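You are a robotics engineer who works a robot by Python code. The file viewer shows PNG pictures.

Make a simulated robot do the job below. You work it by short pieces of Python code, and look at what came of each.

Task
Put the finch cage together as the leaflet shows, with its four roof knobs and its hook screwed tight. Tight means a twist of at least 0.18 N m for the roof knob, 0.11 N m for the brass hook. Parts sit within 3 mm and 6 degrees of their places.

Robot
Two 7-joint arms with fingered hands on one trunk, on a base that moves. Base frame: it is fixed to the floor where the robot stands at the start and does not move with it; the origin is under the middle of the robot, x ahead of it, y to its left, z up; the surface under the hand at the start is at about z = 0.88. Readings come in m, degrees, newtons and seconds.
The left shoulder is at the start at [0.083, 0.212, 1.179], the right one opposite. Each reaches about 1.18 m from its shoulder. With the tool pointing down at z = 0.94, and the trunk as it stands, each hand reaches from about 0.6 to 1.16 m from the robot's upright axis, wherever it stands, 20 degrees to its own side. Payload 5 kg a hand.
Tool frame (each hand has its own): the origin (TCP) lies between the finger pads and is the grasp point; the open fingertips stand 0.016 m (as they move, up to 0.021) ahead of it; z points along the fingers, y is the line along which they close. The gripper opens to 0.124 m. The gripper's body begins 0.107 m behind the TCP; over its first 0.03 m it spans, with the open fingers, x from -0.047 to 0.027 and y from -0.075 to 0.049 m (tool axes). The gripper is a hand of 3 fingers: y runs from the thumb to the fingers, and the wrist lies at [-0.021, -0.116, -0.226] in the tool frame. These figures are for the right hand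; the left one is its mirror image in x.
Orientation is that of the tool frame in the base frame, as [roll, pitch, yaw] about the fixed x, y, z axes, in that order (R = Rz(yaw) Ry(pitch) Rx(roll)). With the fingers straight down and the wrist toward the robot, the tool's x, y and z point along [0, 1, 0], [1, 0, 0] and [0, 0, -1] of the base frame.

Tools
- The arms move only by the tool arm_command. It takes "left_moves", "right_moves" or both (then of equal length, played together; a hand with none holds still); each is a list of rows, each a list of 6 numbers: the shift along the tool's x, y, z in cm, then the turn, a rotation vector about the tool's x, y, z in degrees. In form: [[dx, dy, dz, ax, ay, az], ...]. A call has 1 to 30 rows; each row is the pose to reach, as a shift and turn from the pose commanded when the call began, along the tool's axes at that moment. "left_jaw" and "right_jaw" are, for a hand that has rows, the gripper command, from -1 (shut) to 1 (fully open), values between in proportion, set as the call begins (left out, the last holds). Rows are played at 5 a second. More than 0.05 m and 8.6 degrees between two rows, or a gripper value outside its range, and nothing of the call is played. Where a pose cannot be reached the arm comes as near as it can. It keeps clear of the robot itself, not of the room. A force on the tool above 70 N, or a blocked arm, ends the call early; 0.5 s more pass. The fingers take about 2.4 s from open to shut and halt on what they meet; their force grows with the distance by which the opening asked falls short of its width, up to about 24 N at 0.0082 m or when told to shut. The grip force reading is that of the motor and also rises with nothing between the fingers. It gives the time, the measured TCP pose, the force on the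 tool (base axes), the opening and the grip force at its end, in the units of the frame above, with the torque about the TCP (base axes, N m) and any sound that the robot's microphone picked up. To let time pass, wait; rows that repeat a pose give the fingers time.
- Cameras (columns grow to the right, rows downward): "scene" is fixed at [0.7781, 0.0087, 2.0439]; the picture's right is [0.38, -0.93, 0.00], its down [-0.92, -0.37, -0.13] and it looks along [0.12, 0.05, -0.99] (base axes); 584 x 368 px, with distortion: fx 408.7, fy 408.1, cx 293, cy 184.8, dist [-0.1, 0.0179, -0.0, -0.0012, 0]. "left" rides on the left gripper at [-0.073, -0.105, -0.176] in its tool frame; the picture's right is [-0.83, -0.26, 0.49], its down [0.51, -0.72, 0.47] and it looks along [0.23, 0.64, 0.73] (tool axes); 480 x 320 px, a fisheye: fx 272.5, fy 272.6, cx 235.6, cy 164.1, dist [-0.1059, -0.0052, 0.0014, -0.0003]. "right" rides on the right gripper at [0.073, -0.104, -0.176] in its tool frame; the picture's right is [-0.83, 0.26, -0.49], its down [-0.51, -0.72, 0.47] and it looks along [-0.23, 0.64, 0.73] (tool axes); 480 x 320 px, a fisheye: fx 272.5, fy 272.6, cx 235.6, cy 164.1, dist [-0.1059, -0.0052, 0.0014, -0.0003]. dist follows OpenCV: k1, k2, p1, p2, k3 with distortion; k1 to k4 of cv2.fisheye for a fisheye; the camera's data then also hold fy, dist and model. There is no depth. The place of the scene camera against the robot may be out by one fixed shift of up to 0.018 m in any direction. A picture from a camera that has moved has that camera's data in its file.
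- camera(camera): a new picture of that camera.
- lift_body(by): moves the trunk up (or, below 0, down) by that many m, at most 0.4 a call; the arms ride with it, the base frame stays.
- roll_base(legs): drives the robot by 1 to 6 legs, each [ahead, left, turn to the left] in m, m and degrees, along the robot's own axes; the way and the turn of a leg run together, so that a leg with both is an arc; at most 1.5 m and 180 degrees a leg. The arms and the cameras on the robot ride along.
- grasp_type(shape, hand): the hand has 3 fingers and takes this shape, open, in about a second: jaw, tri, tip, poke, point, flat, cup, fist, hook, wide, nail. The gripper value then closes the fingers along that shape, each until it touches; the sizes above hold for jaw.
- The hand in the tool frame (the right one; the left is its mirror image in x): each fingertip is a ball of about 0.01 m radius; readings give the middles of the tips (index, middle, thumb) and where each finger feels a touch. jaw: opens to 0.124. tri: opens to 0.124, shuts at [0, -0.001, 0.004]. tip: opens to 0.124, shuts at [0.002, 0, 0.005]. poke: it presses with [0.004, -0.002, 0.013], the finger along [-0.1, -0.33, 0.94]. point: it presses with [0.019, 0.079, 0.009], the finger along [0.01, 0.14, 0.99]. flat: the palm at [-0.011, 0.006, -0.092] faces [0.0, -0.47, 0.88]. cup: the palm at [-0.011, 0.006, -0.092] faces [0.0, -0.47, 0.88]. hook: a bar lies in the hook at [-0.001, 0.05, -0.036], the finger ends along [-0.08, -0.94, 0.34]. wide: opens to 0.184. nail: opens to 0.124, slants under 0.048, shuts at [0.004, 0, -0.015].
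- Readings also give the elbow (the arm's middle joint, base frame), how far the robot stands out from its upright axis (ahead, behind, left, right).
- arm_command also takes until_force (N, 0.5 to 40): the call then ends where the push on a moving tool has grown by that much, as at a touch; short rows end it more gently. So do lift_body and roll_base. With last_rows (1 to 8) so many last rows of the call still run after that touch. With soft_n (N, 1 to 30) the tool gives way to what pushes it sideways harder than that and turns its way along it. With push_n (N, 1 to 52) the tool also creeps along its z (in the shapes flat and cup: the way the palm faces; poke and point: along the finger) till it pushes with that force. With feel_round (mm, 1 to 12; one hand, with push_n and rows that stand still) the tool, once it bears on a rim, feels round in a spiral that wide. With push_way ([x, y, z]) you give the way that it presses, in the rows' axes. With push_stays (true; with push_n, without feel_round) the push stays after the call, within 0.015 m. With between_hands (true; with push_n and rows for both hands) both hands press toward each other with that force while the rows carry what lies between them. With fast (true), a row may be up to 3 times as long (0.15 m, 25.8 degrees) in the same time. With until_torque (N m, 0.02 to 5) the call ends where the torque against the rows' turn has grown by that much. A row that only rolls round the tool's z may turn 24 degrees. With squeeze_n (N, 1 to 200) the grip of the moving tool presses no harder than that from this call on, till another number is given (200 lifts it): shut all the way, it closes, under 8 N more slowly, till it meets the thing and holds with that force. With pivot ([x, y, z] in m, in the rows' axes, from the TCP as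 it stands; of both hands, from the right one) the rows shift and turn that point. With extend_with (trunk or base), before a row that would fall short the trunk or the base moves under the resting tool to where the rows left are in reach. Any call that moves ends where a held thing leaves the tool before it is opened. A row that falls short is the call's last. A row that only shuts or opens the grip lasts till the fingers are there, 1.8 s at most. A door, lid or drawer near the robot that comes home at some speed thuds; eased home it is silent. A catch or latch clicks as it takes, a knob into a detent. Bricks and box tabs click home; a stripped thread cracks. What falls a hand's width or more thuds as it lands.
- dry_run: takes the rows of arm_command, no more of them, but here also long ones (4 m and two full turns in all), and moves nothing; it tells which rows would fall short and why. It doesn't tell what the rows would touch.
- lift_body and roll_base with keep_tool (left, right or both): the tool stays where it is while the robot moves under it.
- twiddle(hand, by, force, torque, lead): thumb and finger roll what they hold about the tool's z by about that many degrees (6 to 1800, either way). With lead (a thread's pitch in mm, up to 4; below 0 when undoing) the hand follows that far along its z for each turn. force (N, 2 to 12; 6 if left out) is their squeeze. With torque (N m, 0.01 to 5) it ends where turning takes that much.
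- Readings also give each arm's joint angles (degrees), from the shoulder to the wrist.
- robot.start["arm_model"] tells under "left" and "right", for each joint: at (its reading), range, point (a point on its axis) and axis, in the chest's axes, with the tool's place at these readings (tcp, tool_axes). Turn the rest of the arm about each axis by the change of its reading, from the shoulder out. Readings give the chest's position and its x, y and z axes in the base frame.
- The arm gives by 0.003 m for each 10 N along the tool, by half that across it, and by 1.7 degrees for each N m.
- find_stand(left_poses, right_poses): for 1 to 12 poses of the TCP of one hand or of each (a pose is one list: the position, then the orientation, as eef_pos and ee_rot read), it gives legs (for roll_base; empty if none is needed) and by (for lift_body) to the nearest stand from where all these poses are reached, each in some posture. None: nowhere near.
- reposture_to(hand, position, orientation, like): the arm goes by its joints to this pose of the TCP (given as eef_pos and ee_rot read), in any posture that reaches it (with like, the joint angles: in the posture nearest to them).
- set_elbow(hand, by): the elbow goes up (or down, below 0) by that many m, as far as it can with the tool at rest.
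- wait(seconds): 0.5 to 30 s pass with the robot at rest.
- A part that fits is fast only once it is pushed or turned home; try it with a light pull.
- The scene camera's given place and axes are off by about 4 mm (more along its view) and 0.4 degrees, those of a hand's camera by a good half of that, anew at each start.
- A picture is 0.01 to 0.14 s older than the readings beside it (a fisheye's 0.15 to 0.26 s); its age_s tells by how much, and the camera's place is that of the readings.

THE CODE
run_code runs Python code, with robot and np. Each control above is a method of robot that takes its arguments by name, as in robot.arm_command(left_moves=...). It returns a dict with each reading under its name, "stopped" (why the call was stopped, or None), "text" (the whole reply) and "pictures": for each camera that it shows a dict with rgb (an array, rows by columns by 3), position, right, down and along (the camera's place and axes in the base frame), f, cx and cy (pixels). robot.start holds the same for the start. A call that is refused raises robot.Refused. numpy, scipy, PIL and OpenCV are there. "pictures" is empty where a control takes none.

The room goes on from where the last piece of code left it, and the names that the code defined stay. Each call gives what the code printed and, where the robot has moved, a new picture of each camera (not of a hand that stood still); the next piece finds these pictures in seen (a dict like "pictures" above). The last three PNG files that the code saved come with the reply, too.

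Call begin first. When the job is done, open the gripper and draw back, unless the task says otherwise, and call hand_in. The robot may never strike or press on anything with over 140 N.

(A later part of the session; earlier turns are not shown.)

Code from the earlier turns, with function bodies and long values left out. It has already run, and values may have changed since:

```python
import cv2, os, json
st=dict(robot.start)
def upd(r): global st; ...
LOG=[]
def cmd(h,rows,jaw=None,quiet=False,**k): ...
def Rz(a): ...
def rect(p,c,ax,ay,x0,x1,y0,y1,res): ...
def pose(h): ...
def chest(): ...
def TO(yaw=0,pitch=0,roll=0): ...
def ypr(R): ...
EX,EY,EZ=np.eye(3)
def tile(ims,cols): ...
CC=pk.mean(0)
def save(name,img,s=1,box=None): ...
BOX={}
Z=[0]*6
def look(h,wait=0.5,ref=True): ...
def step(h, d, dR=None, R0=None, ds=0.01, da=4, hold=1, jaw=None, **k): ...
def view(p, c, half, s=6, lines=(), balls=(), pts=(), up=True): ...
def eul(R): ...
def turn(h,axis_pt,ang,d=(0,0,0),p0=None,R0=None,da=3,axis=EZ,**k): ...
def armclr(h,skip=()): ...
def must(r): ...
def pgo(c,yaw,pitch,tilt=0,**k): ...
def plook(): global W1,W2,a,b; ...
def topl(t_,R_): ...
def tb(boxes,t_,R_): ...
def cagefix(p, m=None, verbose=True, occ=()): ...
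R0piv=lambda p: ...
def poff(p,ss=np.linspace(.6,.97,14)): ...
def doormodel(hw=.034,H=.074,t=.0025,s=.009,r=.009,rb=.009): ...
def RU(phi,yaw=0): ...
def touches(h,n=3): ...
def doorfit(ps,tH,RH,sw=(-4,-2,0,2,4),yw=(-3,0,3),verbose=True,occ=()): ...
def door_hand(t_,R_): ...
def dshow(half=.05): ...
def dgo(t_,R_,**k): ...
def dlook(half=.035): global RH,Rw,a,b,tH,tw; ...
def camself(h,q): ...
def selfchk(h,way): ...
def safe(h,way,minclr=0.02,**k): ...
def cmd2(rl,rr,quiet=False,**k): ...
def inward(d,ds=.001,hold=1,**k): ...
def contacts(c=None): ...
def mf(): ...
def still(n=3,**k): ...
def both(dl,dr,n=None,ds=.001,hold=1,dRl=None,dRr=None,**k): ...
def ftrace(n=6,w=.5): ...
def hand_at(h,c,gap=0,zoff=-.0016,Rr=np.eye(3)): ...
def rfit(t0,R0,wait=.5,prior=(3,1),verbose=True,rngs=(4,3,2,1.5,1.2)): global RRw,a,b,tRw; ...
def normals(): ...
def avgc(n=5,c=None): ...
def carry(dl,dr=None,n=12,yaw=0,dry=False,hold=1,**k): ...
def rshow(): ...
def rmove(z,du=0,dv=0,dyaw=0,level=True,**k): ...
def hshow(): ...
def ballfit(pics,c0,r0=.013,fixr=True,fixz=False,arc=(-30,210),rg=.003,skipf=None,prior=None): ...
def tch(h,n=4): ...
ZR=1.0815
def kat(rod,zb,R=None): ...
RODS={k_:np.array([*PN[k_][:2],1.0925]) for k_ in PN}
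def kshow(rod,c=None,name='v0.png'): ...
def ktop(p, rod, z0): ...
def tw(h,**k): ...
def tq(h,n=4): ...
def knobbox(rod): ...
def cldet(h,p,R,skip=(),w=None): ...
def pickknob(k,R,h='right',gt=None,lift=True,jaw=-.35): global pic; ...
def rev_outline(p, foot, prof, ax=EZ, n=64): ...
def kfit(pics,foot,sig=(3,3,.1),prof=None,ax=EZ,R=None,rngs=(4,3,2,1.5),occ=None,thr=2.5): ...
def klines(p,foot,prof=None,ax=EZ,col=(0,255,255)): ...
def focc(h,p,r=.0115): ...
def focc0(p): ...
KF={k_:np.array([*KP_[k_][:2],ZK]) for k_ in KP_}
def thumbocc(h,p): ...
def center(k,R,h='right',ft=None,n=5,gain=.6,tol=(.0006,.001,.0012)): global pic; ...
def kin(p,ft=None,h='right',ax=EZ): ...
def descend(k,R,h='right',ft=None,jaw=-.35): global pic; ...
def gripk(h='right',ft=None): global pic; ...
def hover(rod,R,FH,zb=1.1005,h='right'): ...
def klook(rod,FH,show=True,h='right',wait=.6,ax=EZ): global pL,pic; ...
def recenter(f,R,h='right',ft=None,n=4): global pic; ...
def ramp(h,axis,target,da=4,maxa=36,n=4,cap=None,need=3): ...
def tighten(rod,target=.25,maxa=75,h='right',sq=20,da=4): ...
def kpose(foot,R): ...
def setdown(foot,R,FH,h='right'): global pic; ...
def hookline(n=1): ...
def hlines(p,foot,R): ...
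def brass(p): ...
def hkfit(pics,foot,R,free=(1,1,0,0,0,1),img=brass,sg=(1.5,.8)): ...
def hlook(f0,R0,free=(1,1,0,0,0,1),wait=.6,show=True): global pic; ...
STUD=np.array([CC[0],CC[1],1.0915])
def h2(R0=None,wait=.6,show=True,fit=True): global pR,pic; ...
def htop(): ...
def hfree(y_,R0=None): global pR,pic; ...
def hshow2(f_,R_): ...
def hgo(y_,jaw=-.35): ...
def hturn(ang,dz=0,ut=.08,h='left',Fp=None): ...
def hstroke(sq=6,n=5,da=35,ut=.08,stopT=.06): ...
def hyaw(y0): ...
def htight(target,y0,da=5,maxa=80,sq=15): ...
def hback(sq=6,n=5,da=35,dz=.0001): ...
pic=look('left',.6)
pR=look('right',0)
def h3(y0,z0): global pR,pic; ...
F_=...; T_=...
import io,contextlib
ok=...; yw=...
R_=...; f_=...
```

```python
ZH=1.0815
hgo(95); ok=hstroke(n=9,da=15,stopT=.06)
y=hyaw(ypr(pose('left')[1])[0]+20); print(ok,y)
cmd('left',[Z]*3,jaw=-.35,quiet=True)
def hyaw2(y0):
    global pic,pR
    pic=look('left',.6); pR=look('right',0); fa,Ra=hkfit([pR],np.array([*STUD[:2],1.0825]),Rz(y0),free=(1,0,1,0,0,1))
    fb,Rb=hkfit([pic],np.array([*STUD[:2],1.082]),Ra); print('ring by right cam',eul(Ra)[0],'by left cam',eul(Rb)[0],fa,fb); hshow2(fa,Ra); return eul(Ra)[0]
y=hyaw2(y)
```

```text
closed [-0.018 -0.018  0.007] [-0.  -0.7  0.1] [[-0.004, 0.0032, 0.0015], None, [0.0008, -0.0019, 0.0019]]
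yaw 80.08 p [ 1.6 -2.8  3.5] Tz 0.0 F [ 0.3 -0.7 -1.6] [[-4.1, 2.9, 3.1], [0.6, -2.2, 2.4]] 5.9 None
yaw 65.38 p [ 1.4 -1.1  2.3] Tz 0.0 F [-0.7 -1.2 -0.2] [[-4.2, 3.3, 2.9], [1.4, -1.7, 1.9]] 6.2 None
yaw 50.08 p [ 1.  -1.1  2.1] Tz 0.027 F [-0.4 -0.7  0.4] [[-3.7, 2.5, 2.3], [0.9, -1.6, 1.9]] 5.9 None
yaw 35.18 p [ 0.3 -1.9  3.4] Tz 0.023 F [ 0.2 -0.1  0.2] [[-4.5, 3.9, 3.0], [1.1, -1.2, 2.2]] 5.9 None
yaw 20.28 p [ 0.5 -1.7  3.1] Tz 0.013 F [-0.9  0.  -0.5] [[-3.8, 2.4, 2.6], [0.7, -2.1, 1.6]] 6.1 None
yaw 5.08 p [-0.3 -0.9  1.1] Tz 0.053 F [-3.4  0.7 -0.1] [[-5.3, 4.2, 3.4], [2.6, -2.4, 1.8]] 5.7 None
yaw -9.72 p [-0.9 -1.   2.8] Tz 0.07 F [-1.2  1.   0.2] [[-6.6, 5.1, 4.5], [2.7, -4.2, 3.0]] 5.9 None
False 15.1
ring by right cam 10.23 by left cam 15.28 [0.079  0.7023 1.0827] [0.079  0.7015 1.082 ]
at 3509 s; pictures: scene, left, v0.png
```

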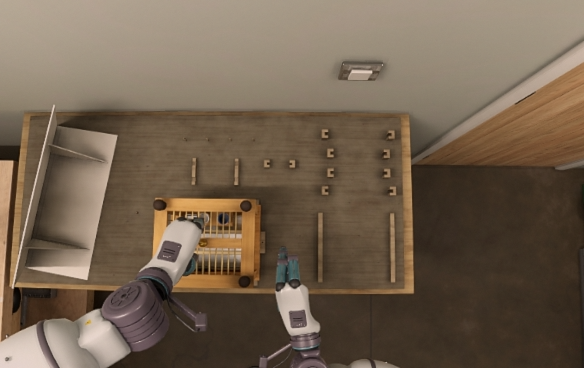

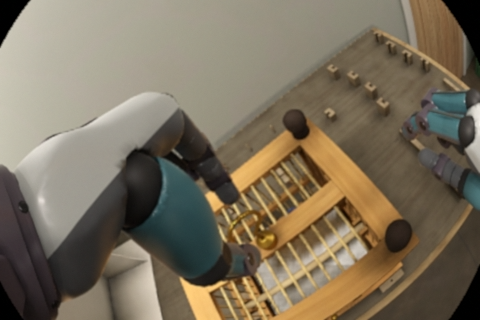

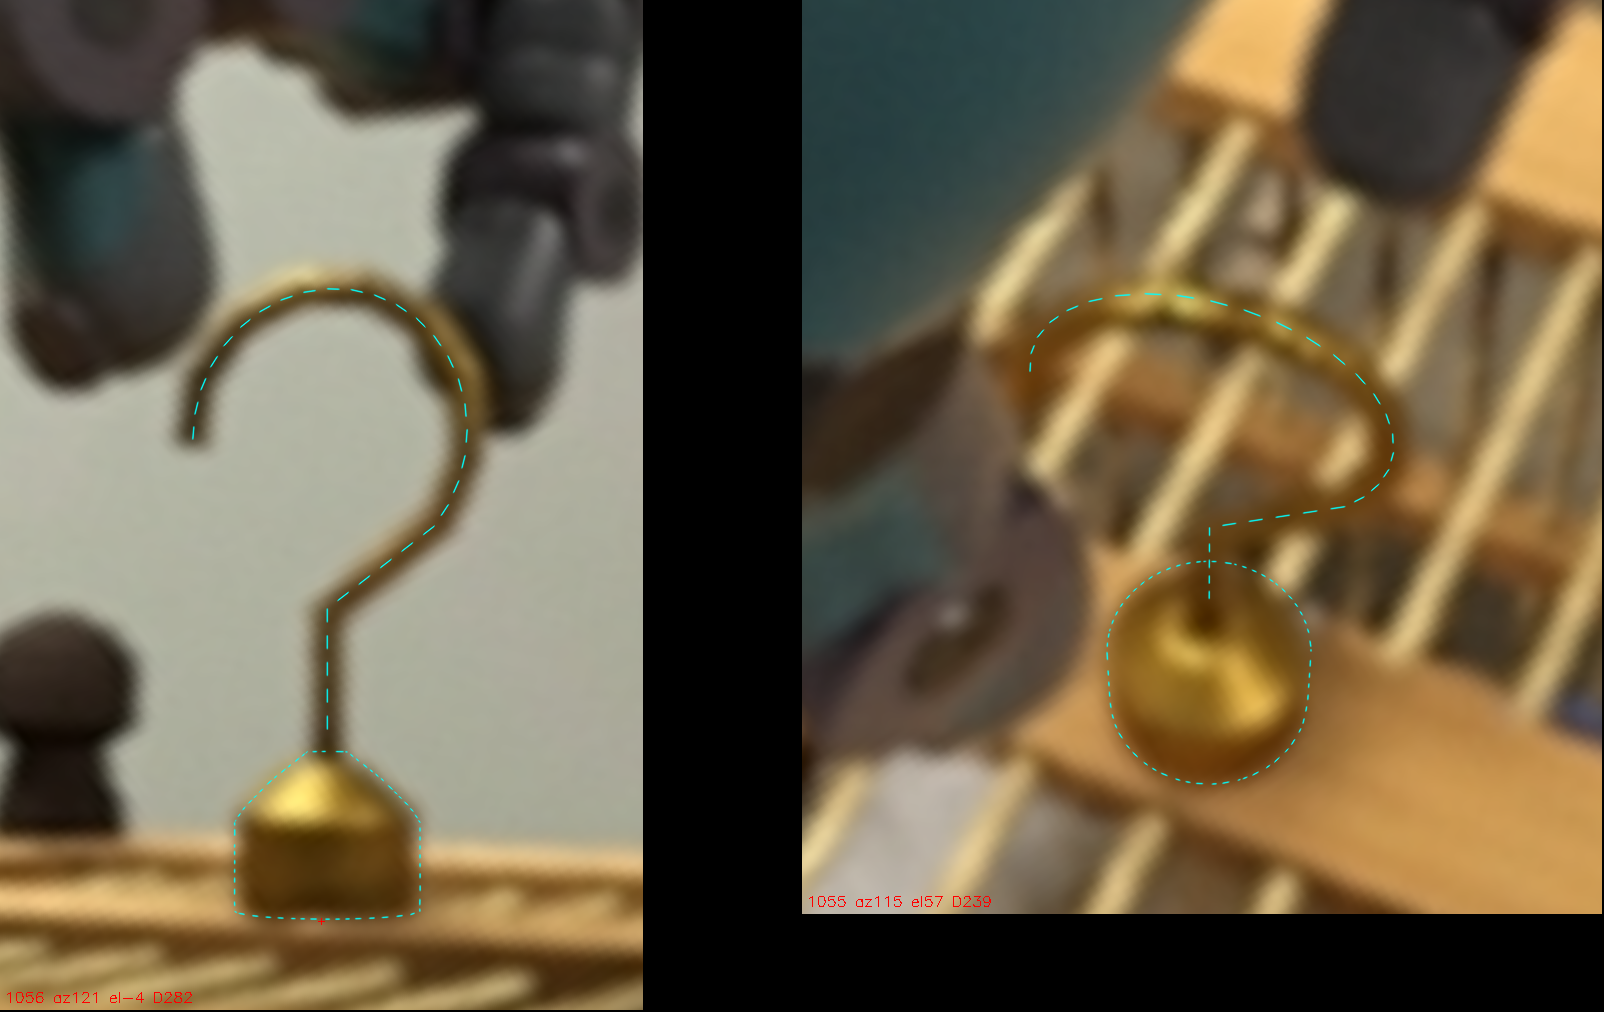

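```python
ZH=1.0808
hgo(14)
y=htight(.16,12,da=4)
cmd('left',[Z]*3,jaw=-.35,quiet=True); y=hyaw2(2)
```

```text
closed [-0.008  0.007  0.013] [ 0.2 -1.3  0.5] [[-0.0039, 0.002, 0.0035], None, [-0.0001, -0.0019, 0.0012]] 14.8
hand 10.28 ring 10.0 Tz 0.05 F [ 0.3 -1.1 -1.8] [[-4.5, 1.2, 2.8], [0.2, -3.6, 2.2]] 15.0 
hand 6.08 ring 9.8 Tz 0.082 F [ 0.4 -1.4 -2.4] [[-4.0, 1.8, 3.2], [0.0, -2.9, 3.5]] 14.7 
hand 2.28 ring 8.6 Tz 0.078 F [ 0.2 -1.8 -1.8] [[-4.9, 2.5, 1.9], [1.5, -3.5, 2.1]] 15.2 
hand -1.72 ring 7.0 Tz 0.118 F [-0.9 -0.7 -2.2] [[-5.3, 2.8, 3.0], [0.7, -2.7, 2.0]] 15.2 
hand -5.62 ring 4.4 Tz 0.125 F [-0.4 -1.  -1.6] [[-5.5, 4.2, 3.4], [1.5, -2.0, 1.7]] 15.2 
hand -9.72 ring 2.5 Tz 0.162 F [-2.3  1.3 -0.2] [[-5.8, 3.6, 4.4], [2.1, -1.5, 3.2]] 14.8 
hand -13.62 ring 0.7 Tz 0.173 F [-1.6  1.5  0.1] [[-6.0, 5.0, 4.2], [2.3, -1.9, 2.4]] 15.1 
held [0.004 0.013 0.164] [-0.6 -0.3 -0.1]
ring by right cam 2.23 by left cam 4.29 [0.0789 0.7023 1.0828] [0.0795 0.7013 1.082 ]
at 3544 s; pictures: scene, left, v0.png
```

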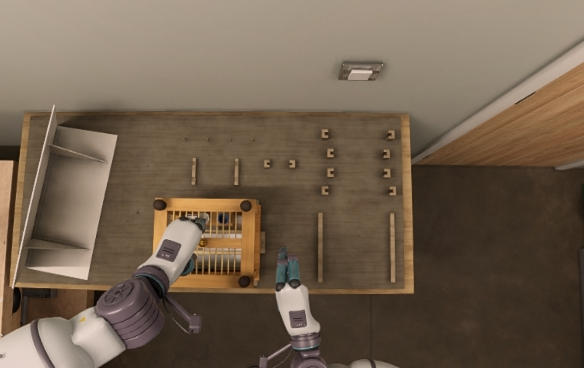

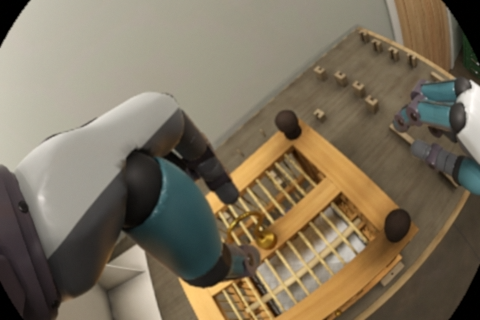

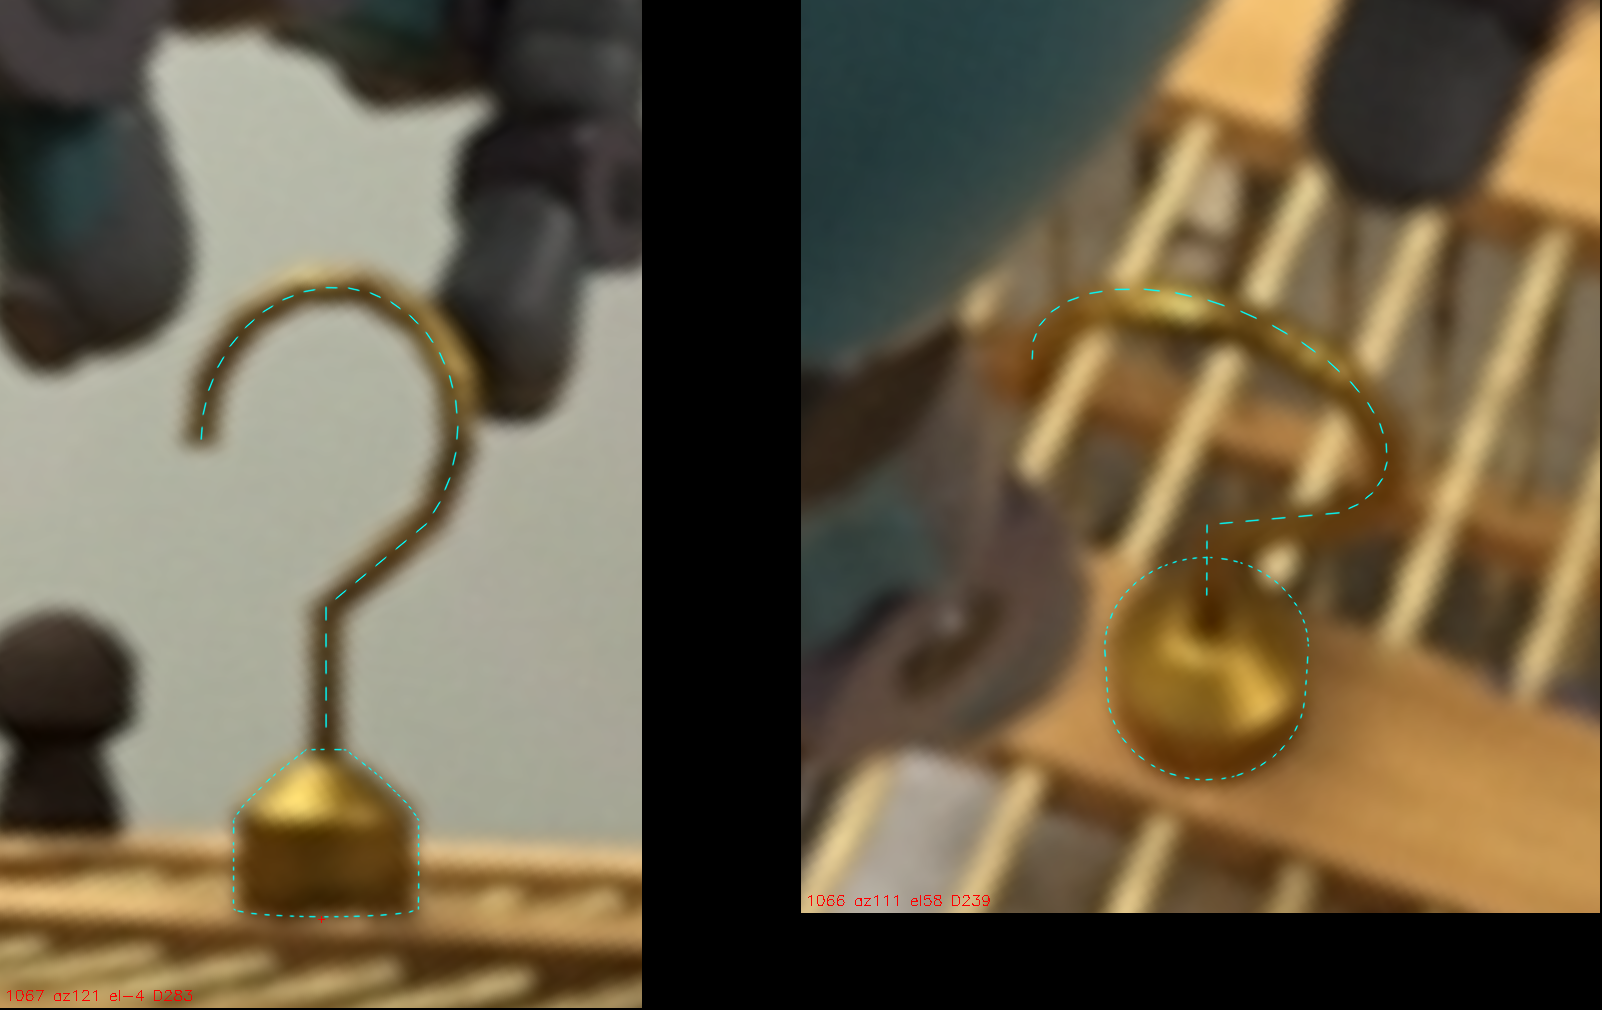

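```python
must(step('left',[0,0,.05],ds=.012,quiet=True))
BOX['hook']=(np.array([STUD[0]-.019,STUD[1]-.01,1.08]),np.array([STUD[0]+.019,STUD[1]+.01,1.153]))
rod=RODS['FL']; RL=TO(0,0); ftl=np.array([-.0011,-.0006,.0275])
must(safe('left',[(np.array([*rod[:2],1.205]),RL),(np.array([*rod[:2],1.155]),RL)],minclr=.015,quiet=True))
KF['x']=np.array([*rod[:2],ZR]); descend('x',RL,h='left',ft=ftl,jaw=-.3)
print(center('x',RL,h='left',ft=ftl,tol=(.0008,.001,.0015)))
print(tighten(KF['x'],target=.255,maxa=36,h='left'))
pic=look('left',.5); f_,n_,m_=kfit([pic],KF['x'],occ=thumbocc('left',pic)); print(f_-rod,n_,m_)
```

```text
hover [-0.022   0.6167  1.0815] [43] 0.14 2
t=3550.3 stop=None l p=[-0.0228  0.6161  1.1104] ypr=[-0.12 -0.1   0.3 ] F=[-0.1  0.4  0.5] T=[-0.05 -0.02 -0.01] w=0.0437 g=0.0 
err [-0.9  1.4  0.2] [54] 0.28 [-0.0215  0.6177  1.0815]
err [0.  1.3 0.1] [51] 0.25 [-0.0218  0.6176  1.0815]
err [-0.4 -0.5  0.1] [57] 0.31 [-0.0211  0.6168  1.0815]
True
4:0.111(F2.7) 8:0.129(F1.4) 12:0.257(F2.8) 16:0.280(F0.2) 20:0.277(F0.7) 
held [0.059 0.003 0.301] [ 1.  -0.4 -0. ] [[-0.0019, 0.0123, 0.0049], None, [0.0007, -0.0133, 0.0031]]
eased [ 0.027 -0.027  0.135]
0.301
[-0.0008 -0.0001 -0.011 ] [58] 0.25
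at 3575 s; pictures: scene, left
```

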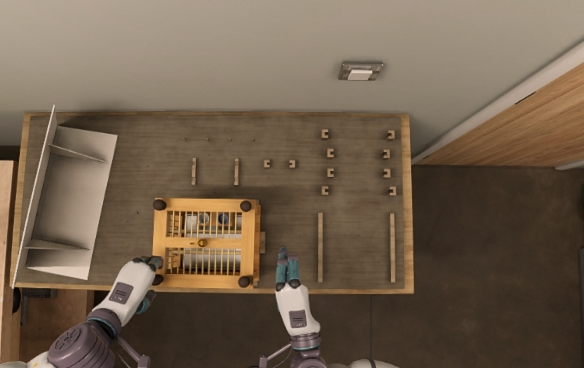

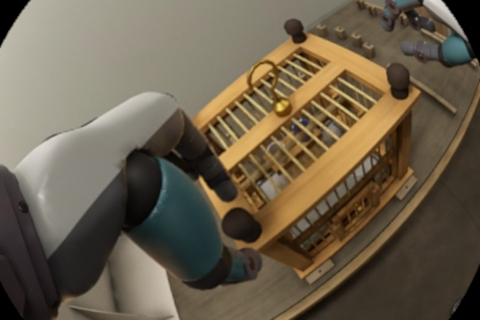

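```python
import re
snd=[(re.search(r'time: ([\d.]+)',t).group(1),l) for t in LOG for l in t.split('\n') if re.search('sound|crack|thud|click|heard',l)]
print(snd[-20:])
must(step('left',[0,0,.06],ds=.015,quiet=True))
vs=[]
must(safe('left',[((-.08,.54,1.16),TO(-10,35)),((-.05,.53,1.0),TO(-10,50))],minclr=.015,quiet=True,jaw=-.7)); vs.append(look('left',.7))
must(safe('right',[((.27,.58,1.06),TO(10,50)),((.2,.53,1.0),TO(10,50))],minclr=.015,quiet=True)); vs.append(look('right',.7))
ims=[view(p,[CC[0],.63,1.02],(.15,.145),3.6*np.linalg.norm(p['position']-[CC[0],.63,1.02])/.3) for p in vs]
save('v0.png',tile(ims,2))
ims=[view(p,[CC[0],.609,.945],(.06,.05),8*np.linalg.norm(p['position']-[CC[0],.609,.945])/.3) for p in vs]
save('v1.png',tile(ims,2))
```

```text
[]
at 3582 s; pictures: scene, right, left, v0.png, v1.png
```

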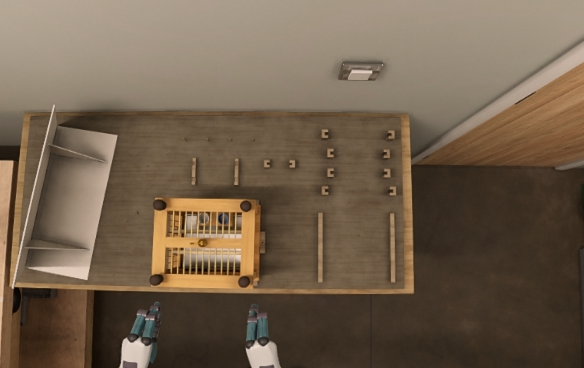

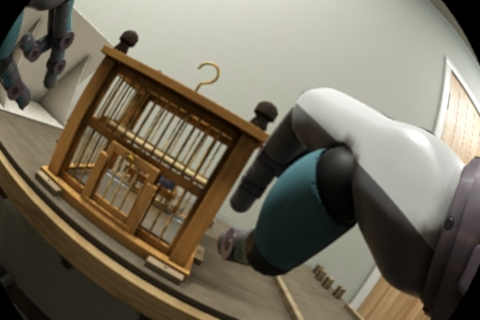

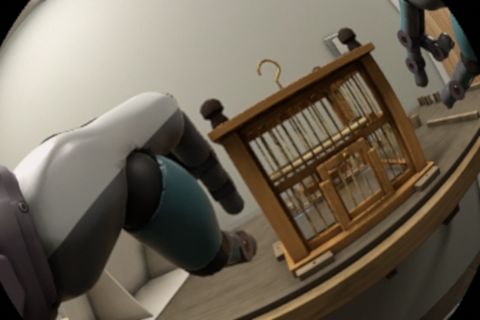

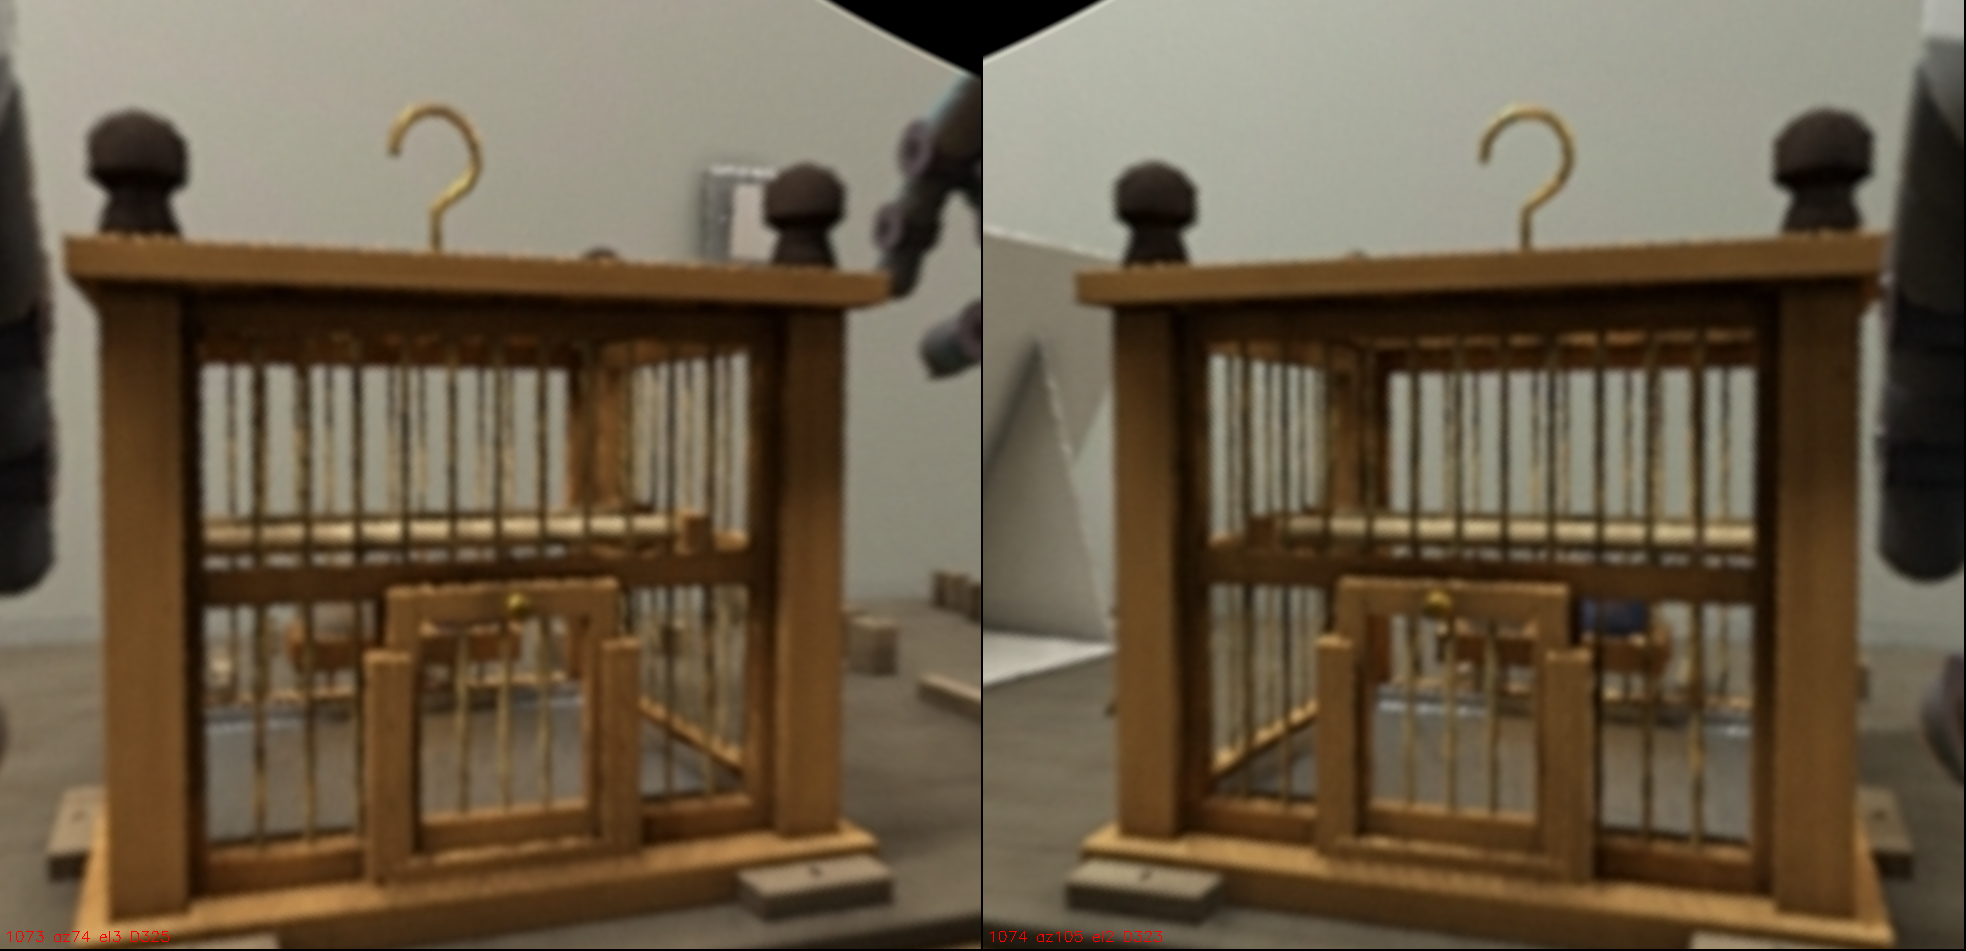

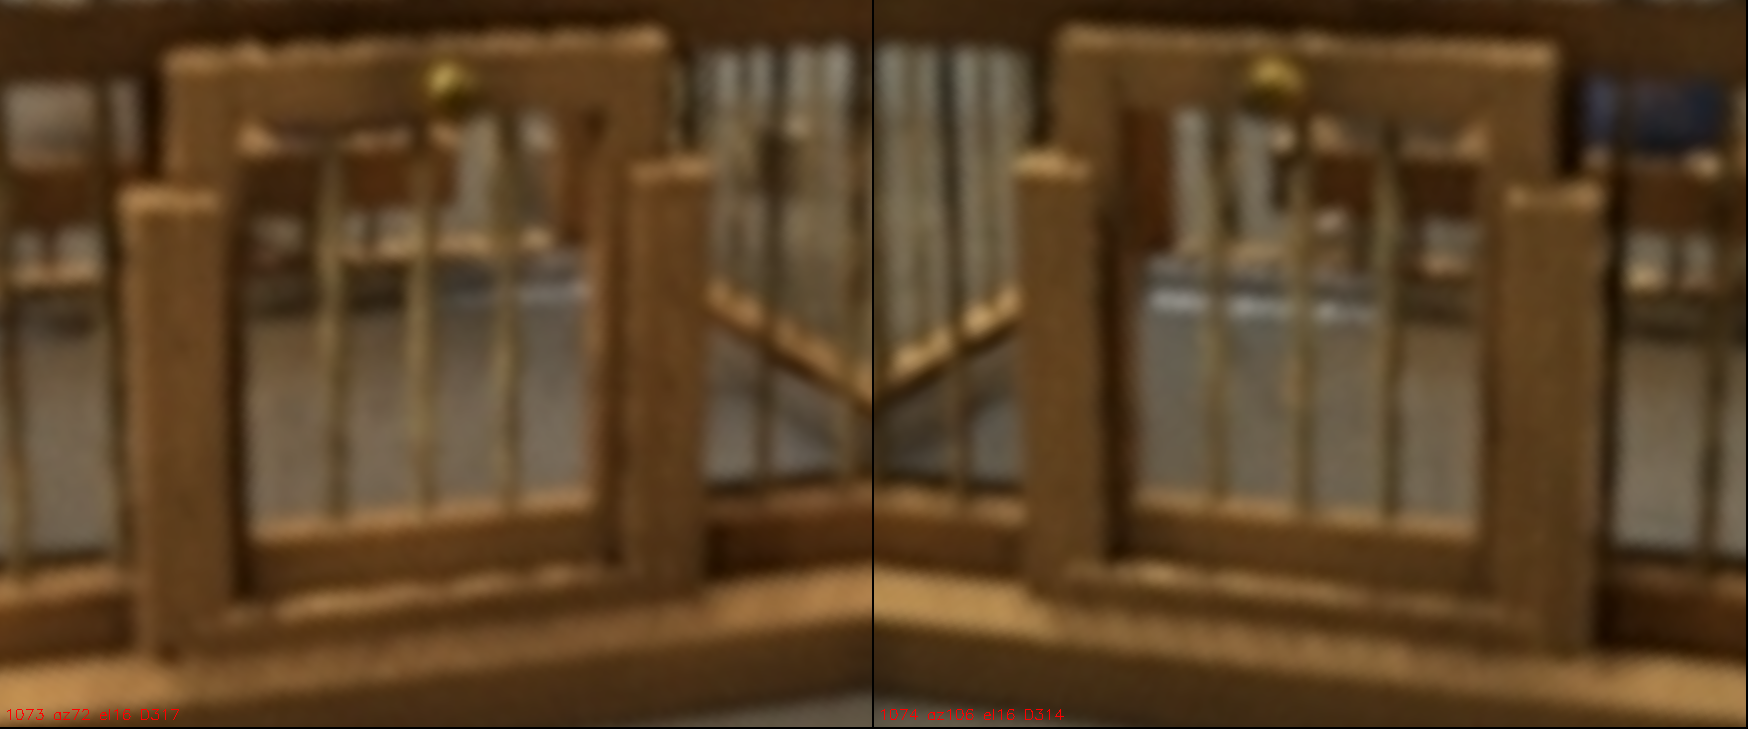

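```python
must(safe('left',[((-.08,.50,1.15),TO(-10,30)),((-.12,.50,1.22),TO(0,10))],minclr=.015,quiet=True))
vs=[]
must(safe('right',[((.27,.55,1.15),TO(10,30)),((.24,.70,1.24),TO(10,0)),((.16,.80,1.23),TO(0,0))],minclr=.02,quiet=True)); vs.append(look('right',.7))
must(safe('right',[((.28,.78,1.2),TO(30,10)),((.30,.76,1.06),TO(70,25))],minclr=.02,quiet=True)); vs.append(look('right',.7))
save('v0.png',rect(vs[0],np.array([CC[0],CC[1],1.0]),EX,-EY,-.2,.2,-.2,.15,.0004))
save('v1.png',view(vs[1],[CC[0]+.05,CC[1],1.0],(.16,.15),4))
print([p['position'].round(3) for p in vs])
```

```text
DRY ['left hand would fall short: row 1 (row 1: joint 4 at its end (1 is at the shoulder); short by 0.011 m and 1.0 degrees; another posture of the arm reaches the last pose; with extend_with the robot looks for a place from which the rows are in reach)', 'left fingertips at the last pose, as now bent (base frame): [[0.441, 0.299, 1.216], [0.405, 0.3, 1.273], [0.405, 0.286, 1.211]]']
Traceback (most recent call last):
  File "code420", line 1, in <module>
    must(safe('left',[((-.08,.50,1.15),TO(-10,30)),((-.12,.50,1.22),TO(0,10))],minclr=.015,quiet=True))
    ~~~~^^^^^^^^^^^^^^^^^^^^^^^^^^^^^^^^^^^^^^^^^^^^^^^^^^^^^^^^^^^^^^^^^^^^^^^^^^^^^^^^^^^^^^^^^^^^^^^
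  File "code166", line 2, in must
    assert r is not None and not r['stopped'], 'move refused or stopped'
           ^^^^^^^^^^^^^^^^^^^^^^^^^^^^^^^^^^
AssertionError: move refused or stopped
at 3582 s; pictures: scene
```

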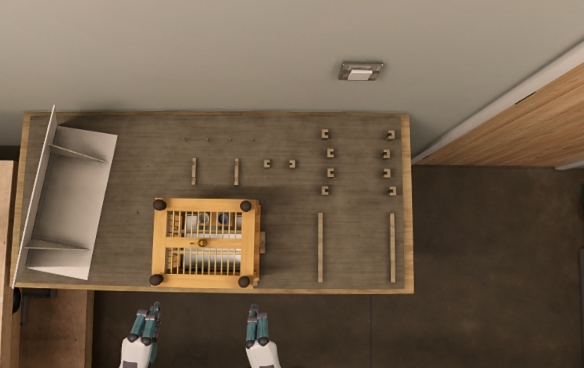

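```python
must(safe('left',[((-.13,.55,1.12),TO(-10,40)),((-.15,.58,1.24),TO(0,25))],minclr=.015,quiet=True))
vs=[]
must(safe('right',[((.27,.56,1.15),TO(10,35)),((.24,.70,1.24),TO(10,0)),((.16,.80,1.23),TO(0,0))],minclr=.02,quiet=True)); vs.append(look('right',.7))
must(safe('right',[((.29,.78,1.2),TO(30,10)),((.31,.76,1.06),TO(70,25))],minclr=.02,quiet=True)); vs.append(look('right',.7))
save('v0.png',rect(vs[0],np.array([CC[0],CC[1],1.0]),EX,-EY,-.2,.2,-.2,.15,.0004))
save('v1.png',view(vs[1],[CC[0]+.05,CC[1],1.0],(.16,.15),4))
print([p['position'].round(3) for p in vs])
```

```text
[array([0.086, 0.696, 1.403]), array([0.442, 0.633, 1.172])]
at 3593 s; pictures: scene, right, left, v0.png, v1.png
```

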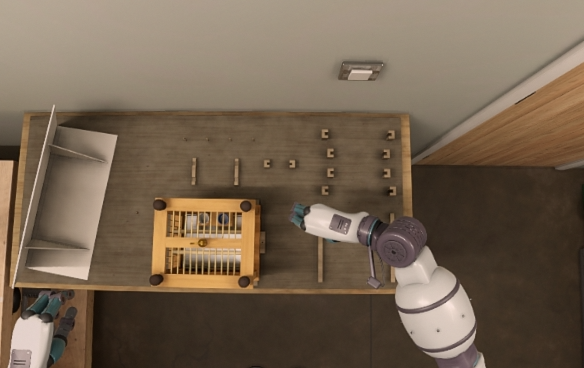

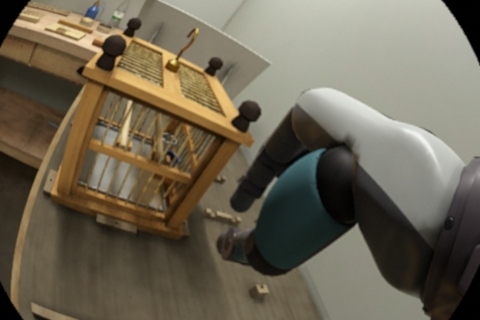

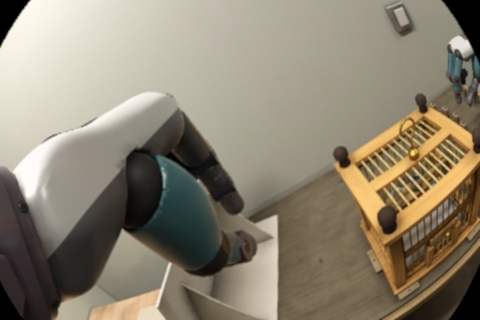

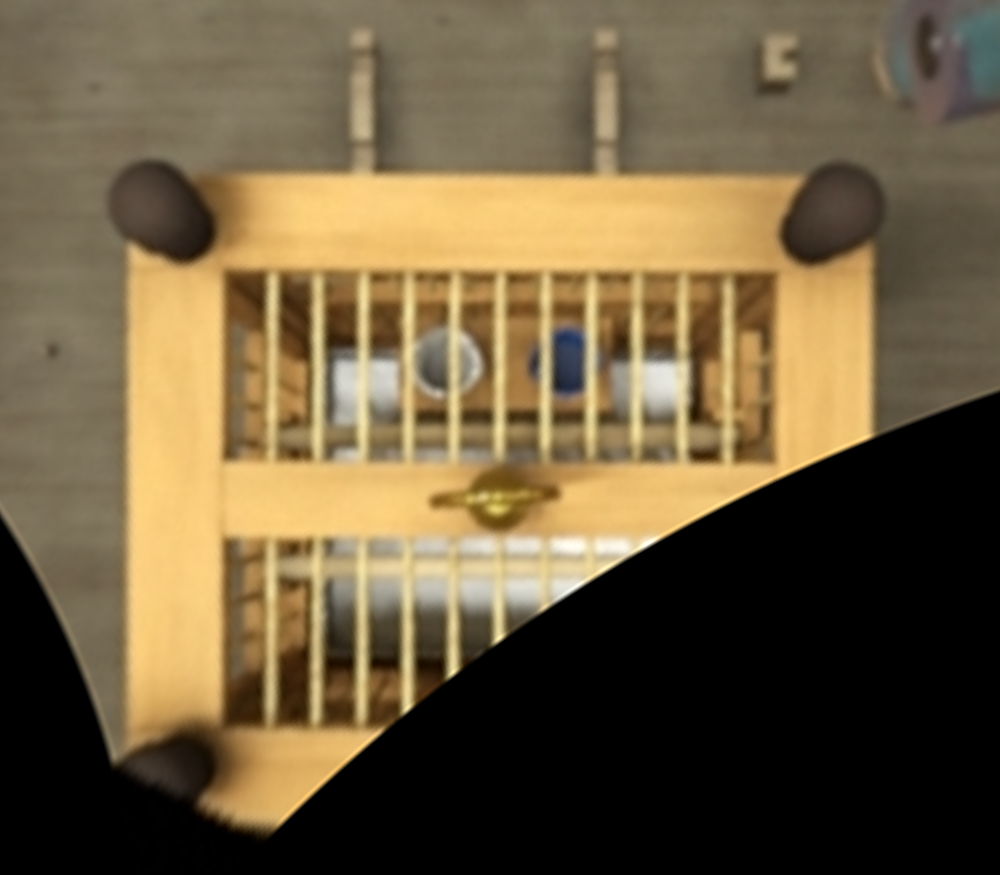

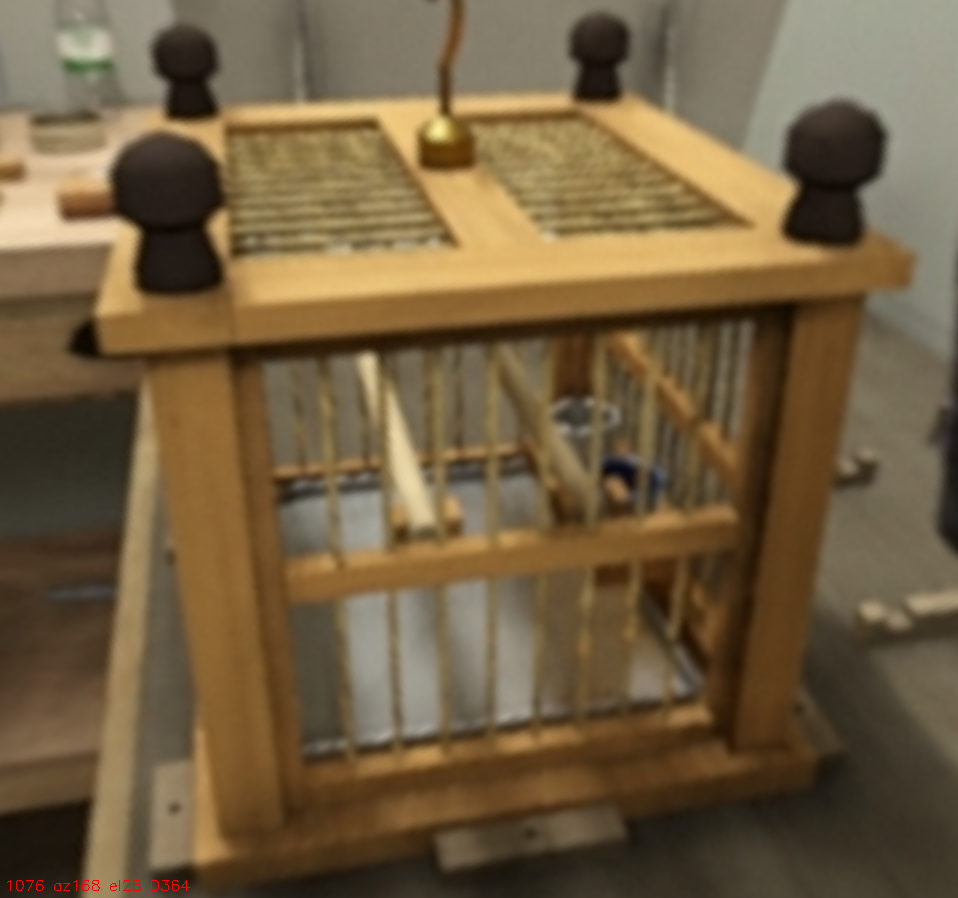

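```python
hb=BOX.pop('hook'); ZH=1.0808
must(safe('left',[((-.02,.66,1.24),TO(5,5)),(np.array([*STUD[:2],1.21]),TO(5,0))],minclr=.02,quiet=True,jaw=-.35))
must(step('left',[0,0,-.05],ds=.01,until_force=3,quiet=True))
hgo(5); y=hyaw(3); print('ring',y)
y=htight(.178,y,da=3.5,maxa=28)
cmd('left',[Z]*3,jaw=-.35,quiet=True); y=hyaw2(1); BOX['hook']=hb
```

```text
ring 3.9
closed [-0.003  0.012  0.053] [-1.5 -1.6  0. ] [[-0.0046, 0.0028, 0.0011], None, [-0.0012, -0.0008, 0.0009]] 14.9
hand 1.88 ring 3.7 Tz 0.06 F [-1.1 -1.5 -0.3] [[-5.3, 2.5, 2.2], [-0.6, -0.8, 1.1]] 15.4 
hand -1.62 ring 3.5 Tz 0.078 F [-1.7 -1.2 -1.5] [[-4.7, 2.4, 1.9], [-1.0, -1.6, 1.1]] 15.3 
hand -5.02 ring 2.7 Tz 0.072 F [ 0.  -1.2 -2.3] [[-5.5, 4.1, 2.1], [-1.0, -0.7, 0.3]] 15.0 
hand -8.52 ring 2.7 Tz 0.1 F [ 0.2  1.2 -2.1] [[-4.5, 3.8, 2.0], [1.0, -1.1, 0.8]] 14.4 
hand -12.32 ring 3.2 Tz 0.122 F [ 0.6 -1.1 -4.6] [[-6.2, 4.0, 2.7], [1.1, -1.8, 0.9]] 15.1 
hand -15.42 ring 1.7 Tz 0.173 F [-1.  -1.1 -2.6] [[-6.2, 5.8, 2.4], [2.2, -1.9, 0.9]] 15.1 
hand -19.12 ring -1.8 Tz 0.19 F [-0.2  0.3 -2.8] [[-6.1, 6.1, 2.8], [2.8, -1.8, 0.7]] 14.6 
held [-0.007  0.047  0.188] [ 0.1  0.4 -2.6]
ring by right cam -0.73 by left cam 0.05 [0.0752 0.7023 1.0823] [0.0786 0.7011 1.082 ]
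at 3632 s; pictures: scene, left, v0.png
```

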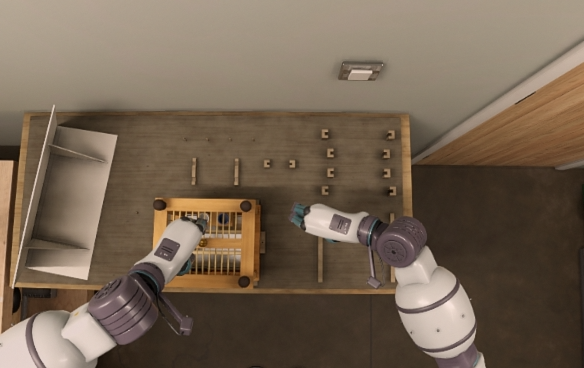

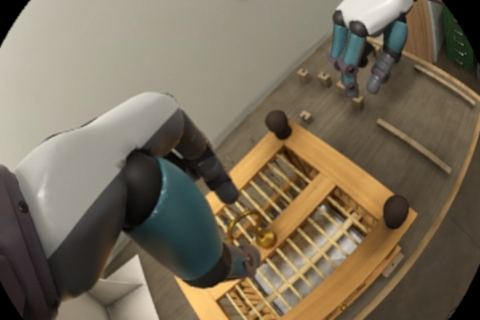

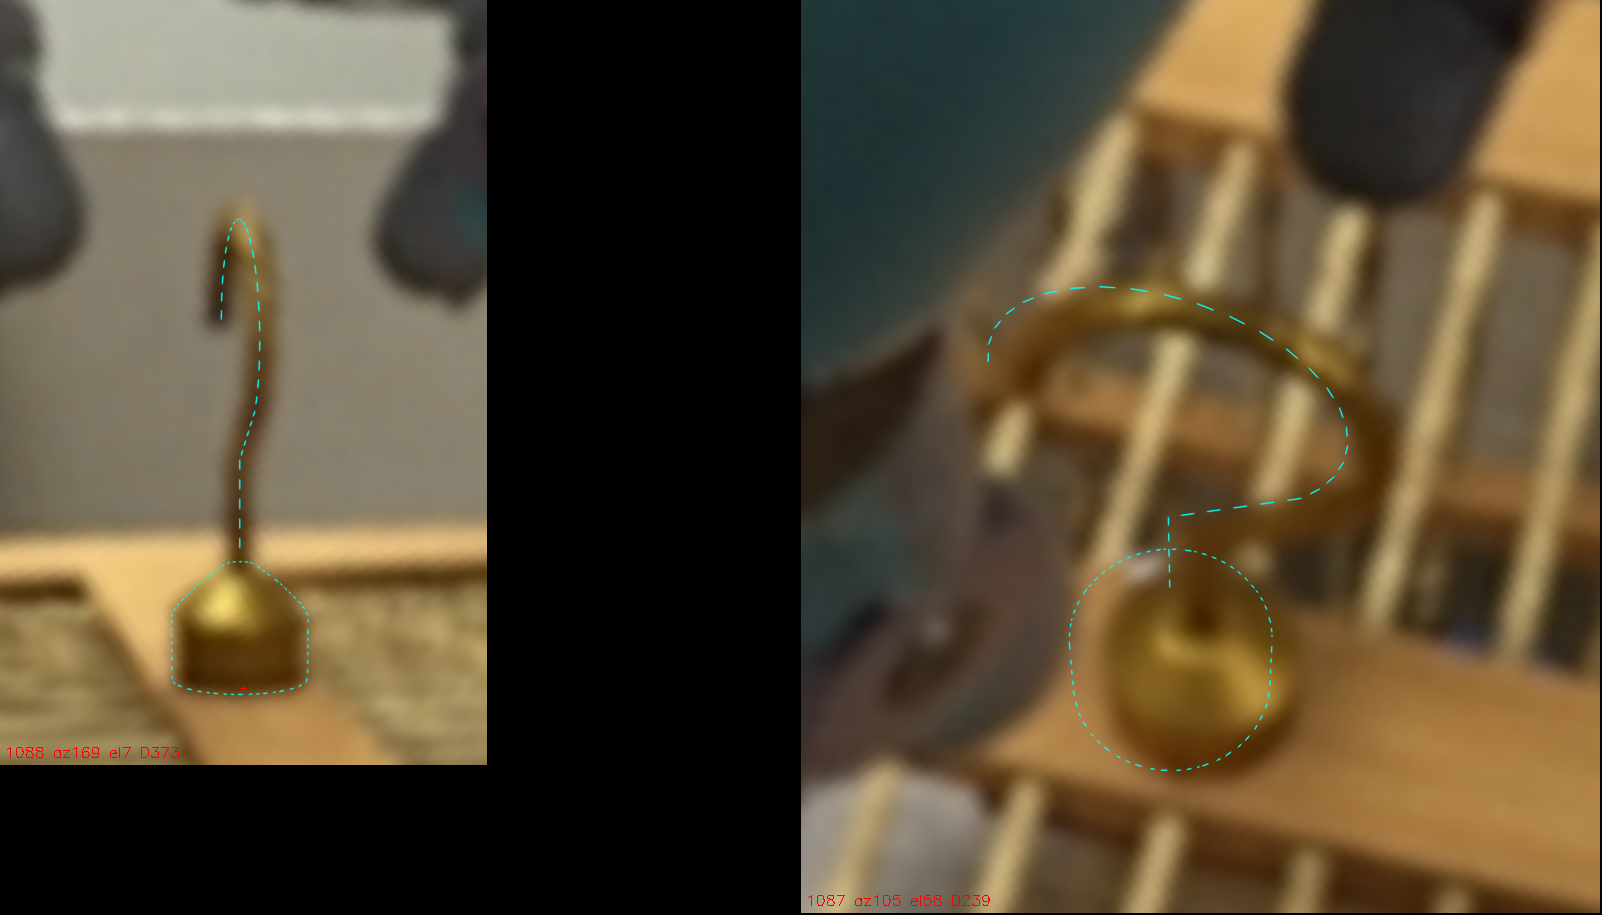

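```python
must(step('left',[0,0,.07],ds=.012,quiet=True))
must(safe('left',[((-.02,.64,1.27),TO(-10,10)),((-.13,.58,1.27),TO(-5,25))],minclr=.02,quiet=True))
must(safe('right',[((.33,.70,1.17),TO(45,20)),((.34,.60,1.25),TO(15,25))],minclr=.02,quiet=True))
cmd2([Z]*10,[Z]*10,left_jaw=1.,right_jaw=1.,quiet=True)
print(armclr('left'),armclr('right'),st['left_gripper_width'],st['right_gripper_width'])
r=upd(robot.roll_base(legs=[[-.12,0,0]])); print(r['stopped'],chest()[0],pose('left')[0],pose('right')[0])
r=upd(robot.wait(seconds=3))
a=look('left',0); b=look('right',0); s=look('scene',0)
save('v0.png',tile([view(p,[CC[0],CC[1],1.02],(.19,.19),4.5*np.linalg.norm(p['position']-[CC[0],CC[1],1.02])/.55) for p in(a,b)],2))
save('v1.png',np.hstack([cv2.resize(x,None,fx=1.6,fy=1.6,interpolation=cv2.INTER_CUBIC) for x in(robot.start['pictures']['scene']['rgb'],s['rgb'])]))
```

```text
(np.float64(0.197), 4) (np.float64(0.212), 3) 0.1181 0.1114
None [ 0.2161 -0.1595  1.3769] [-0.1352  0.4596  1.2693] [0.3374 0.4793 1.249 ]
at 3652 s; pictures: scene, right, left, v0.png, v1.png
```

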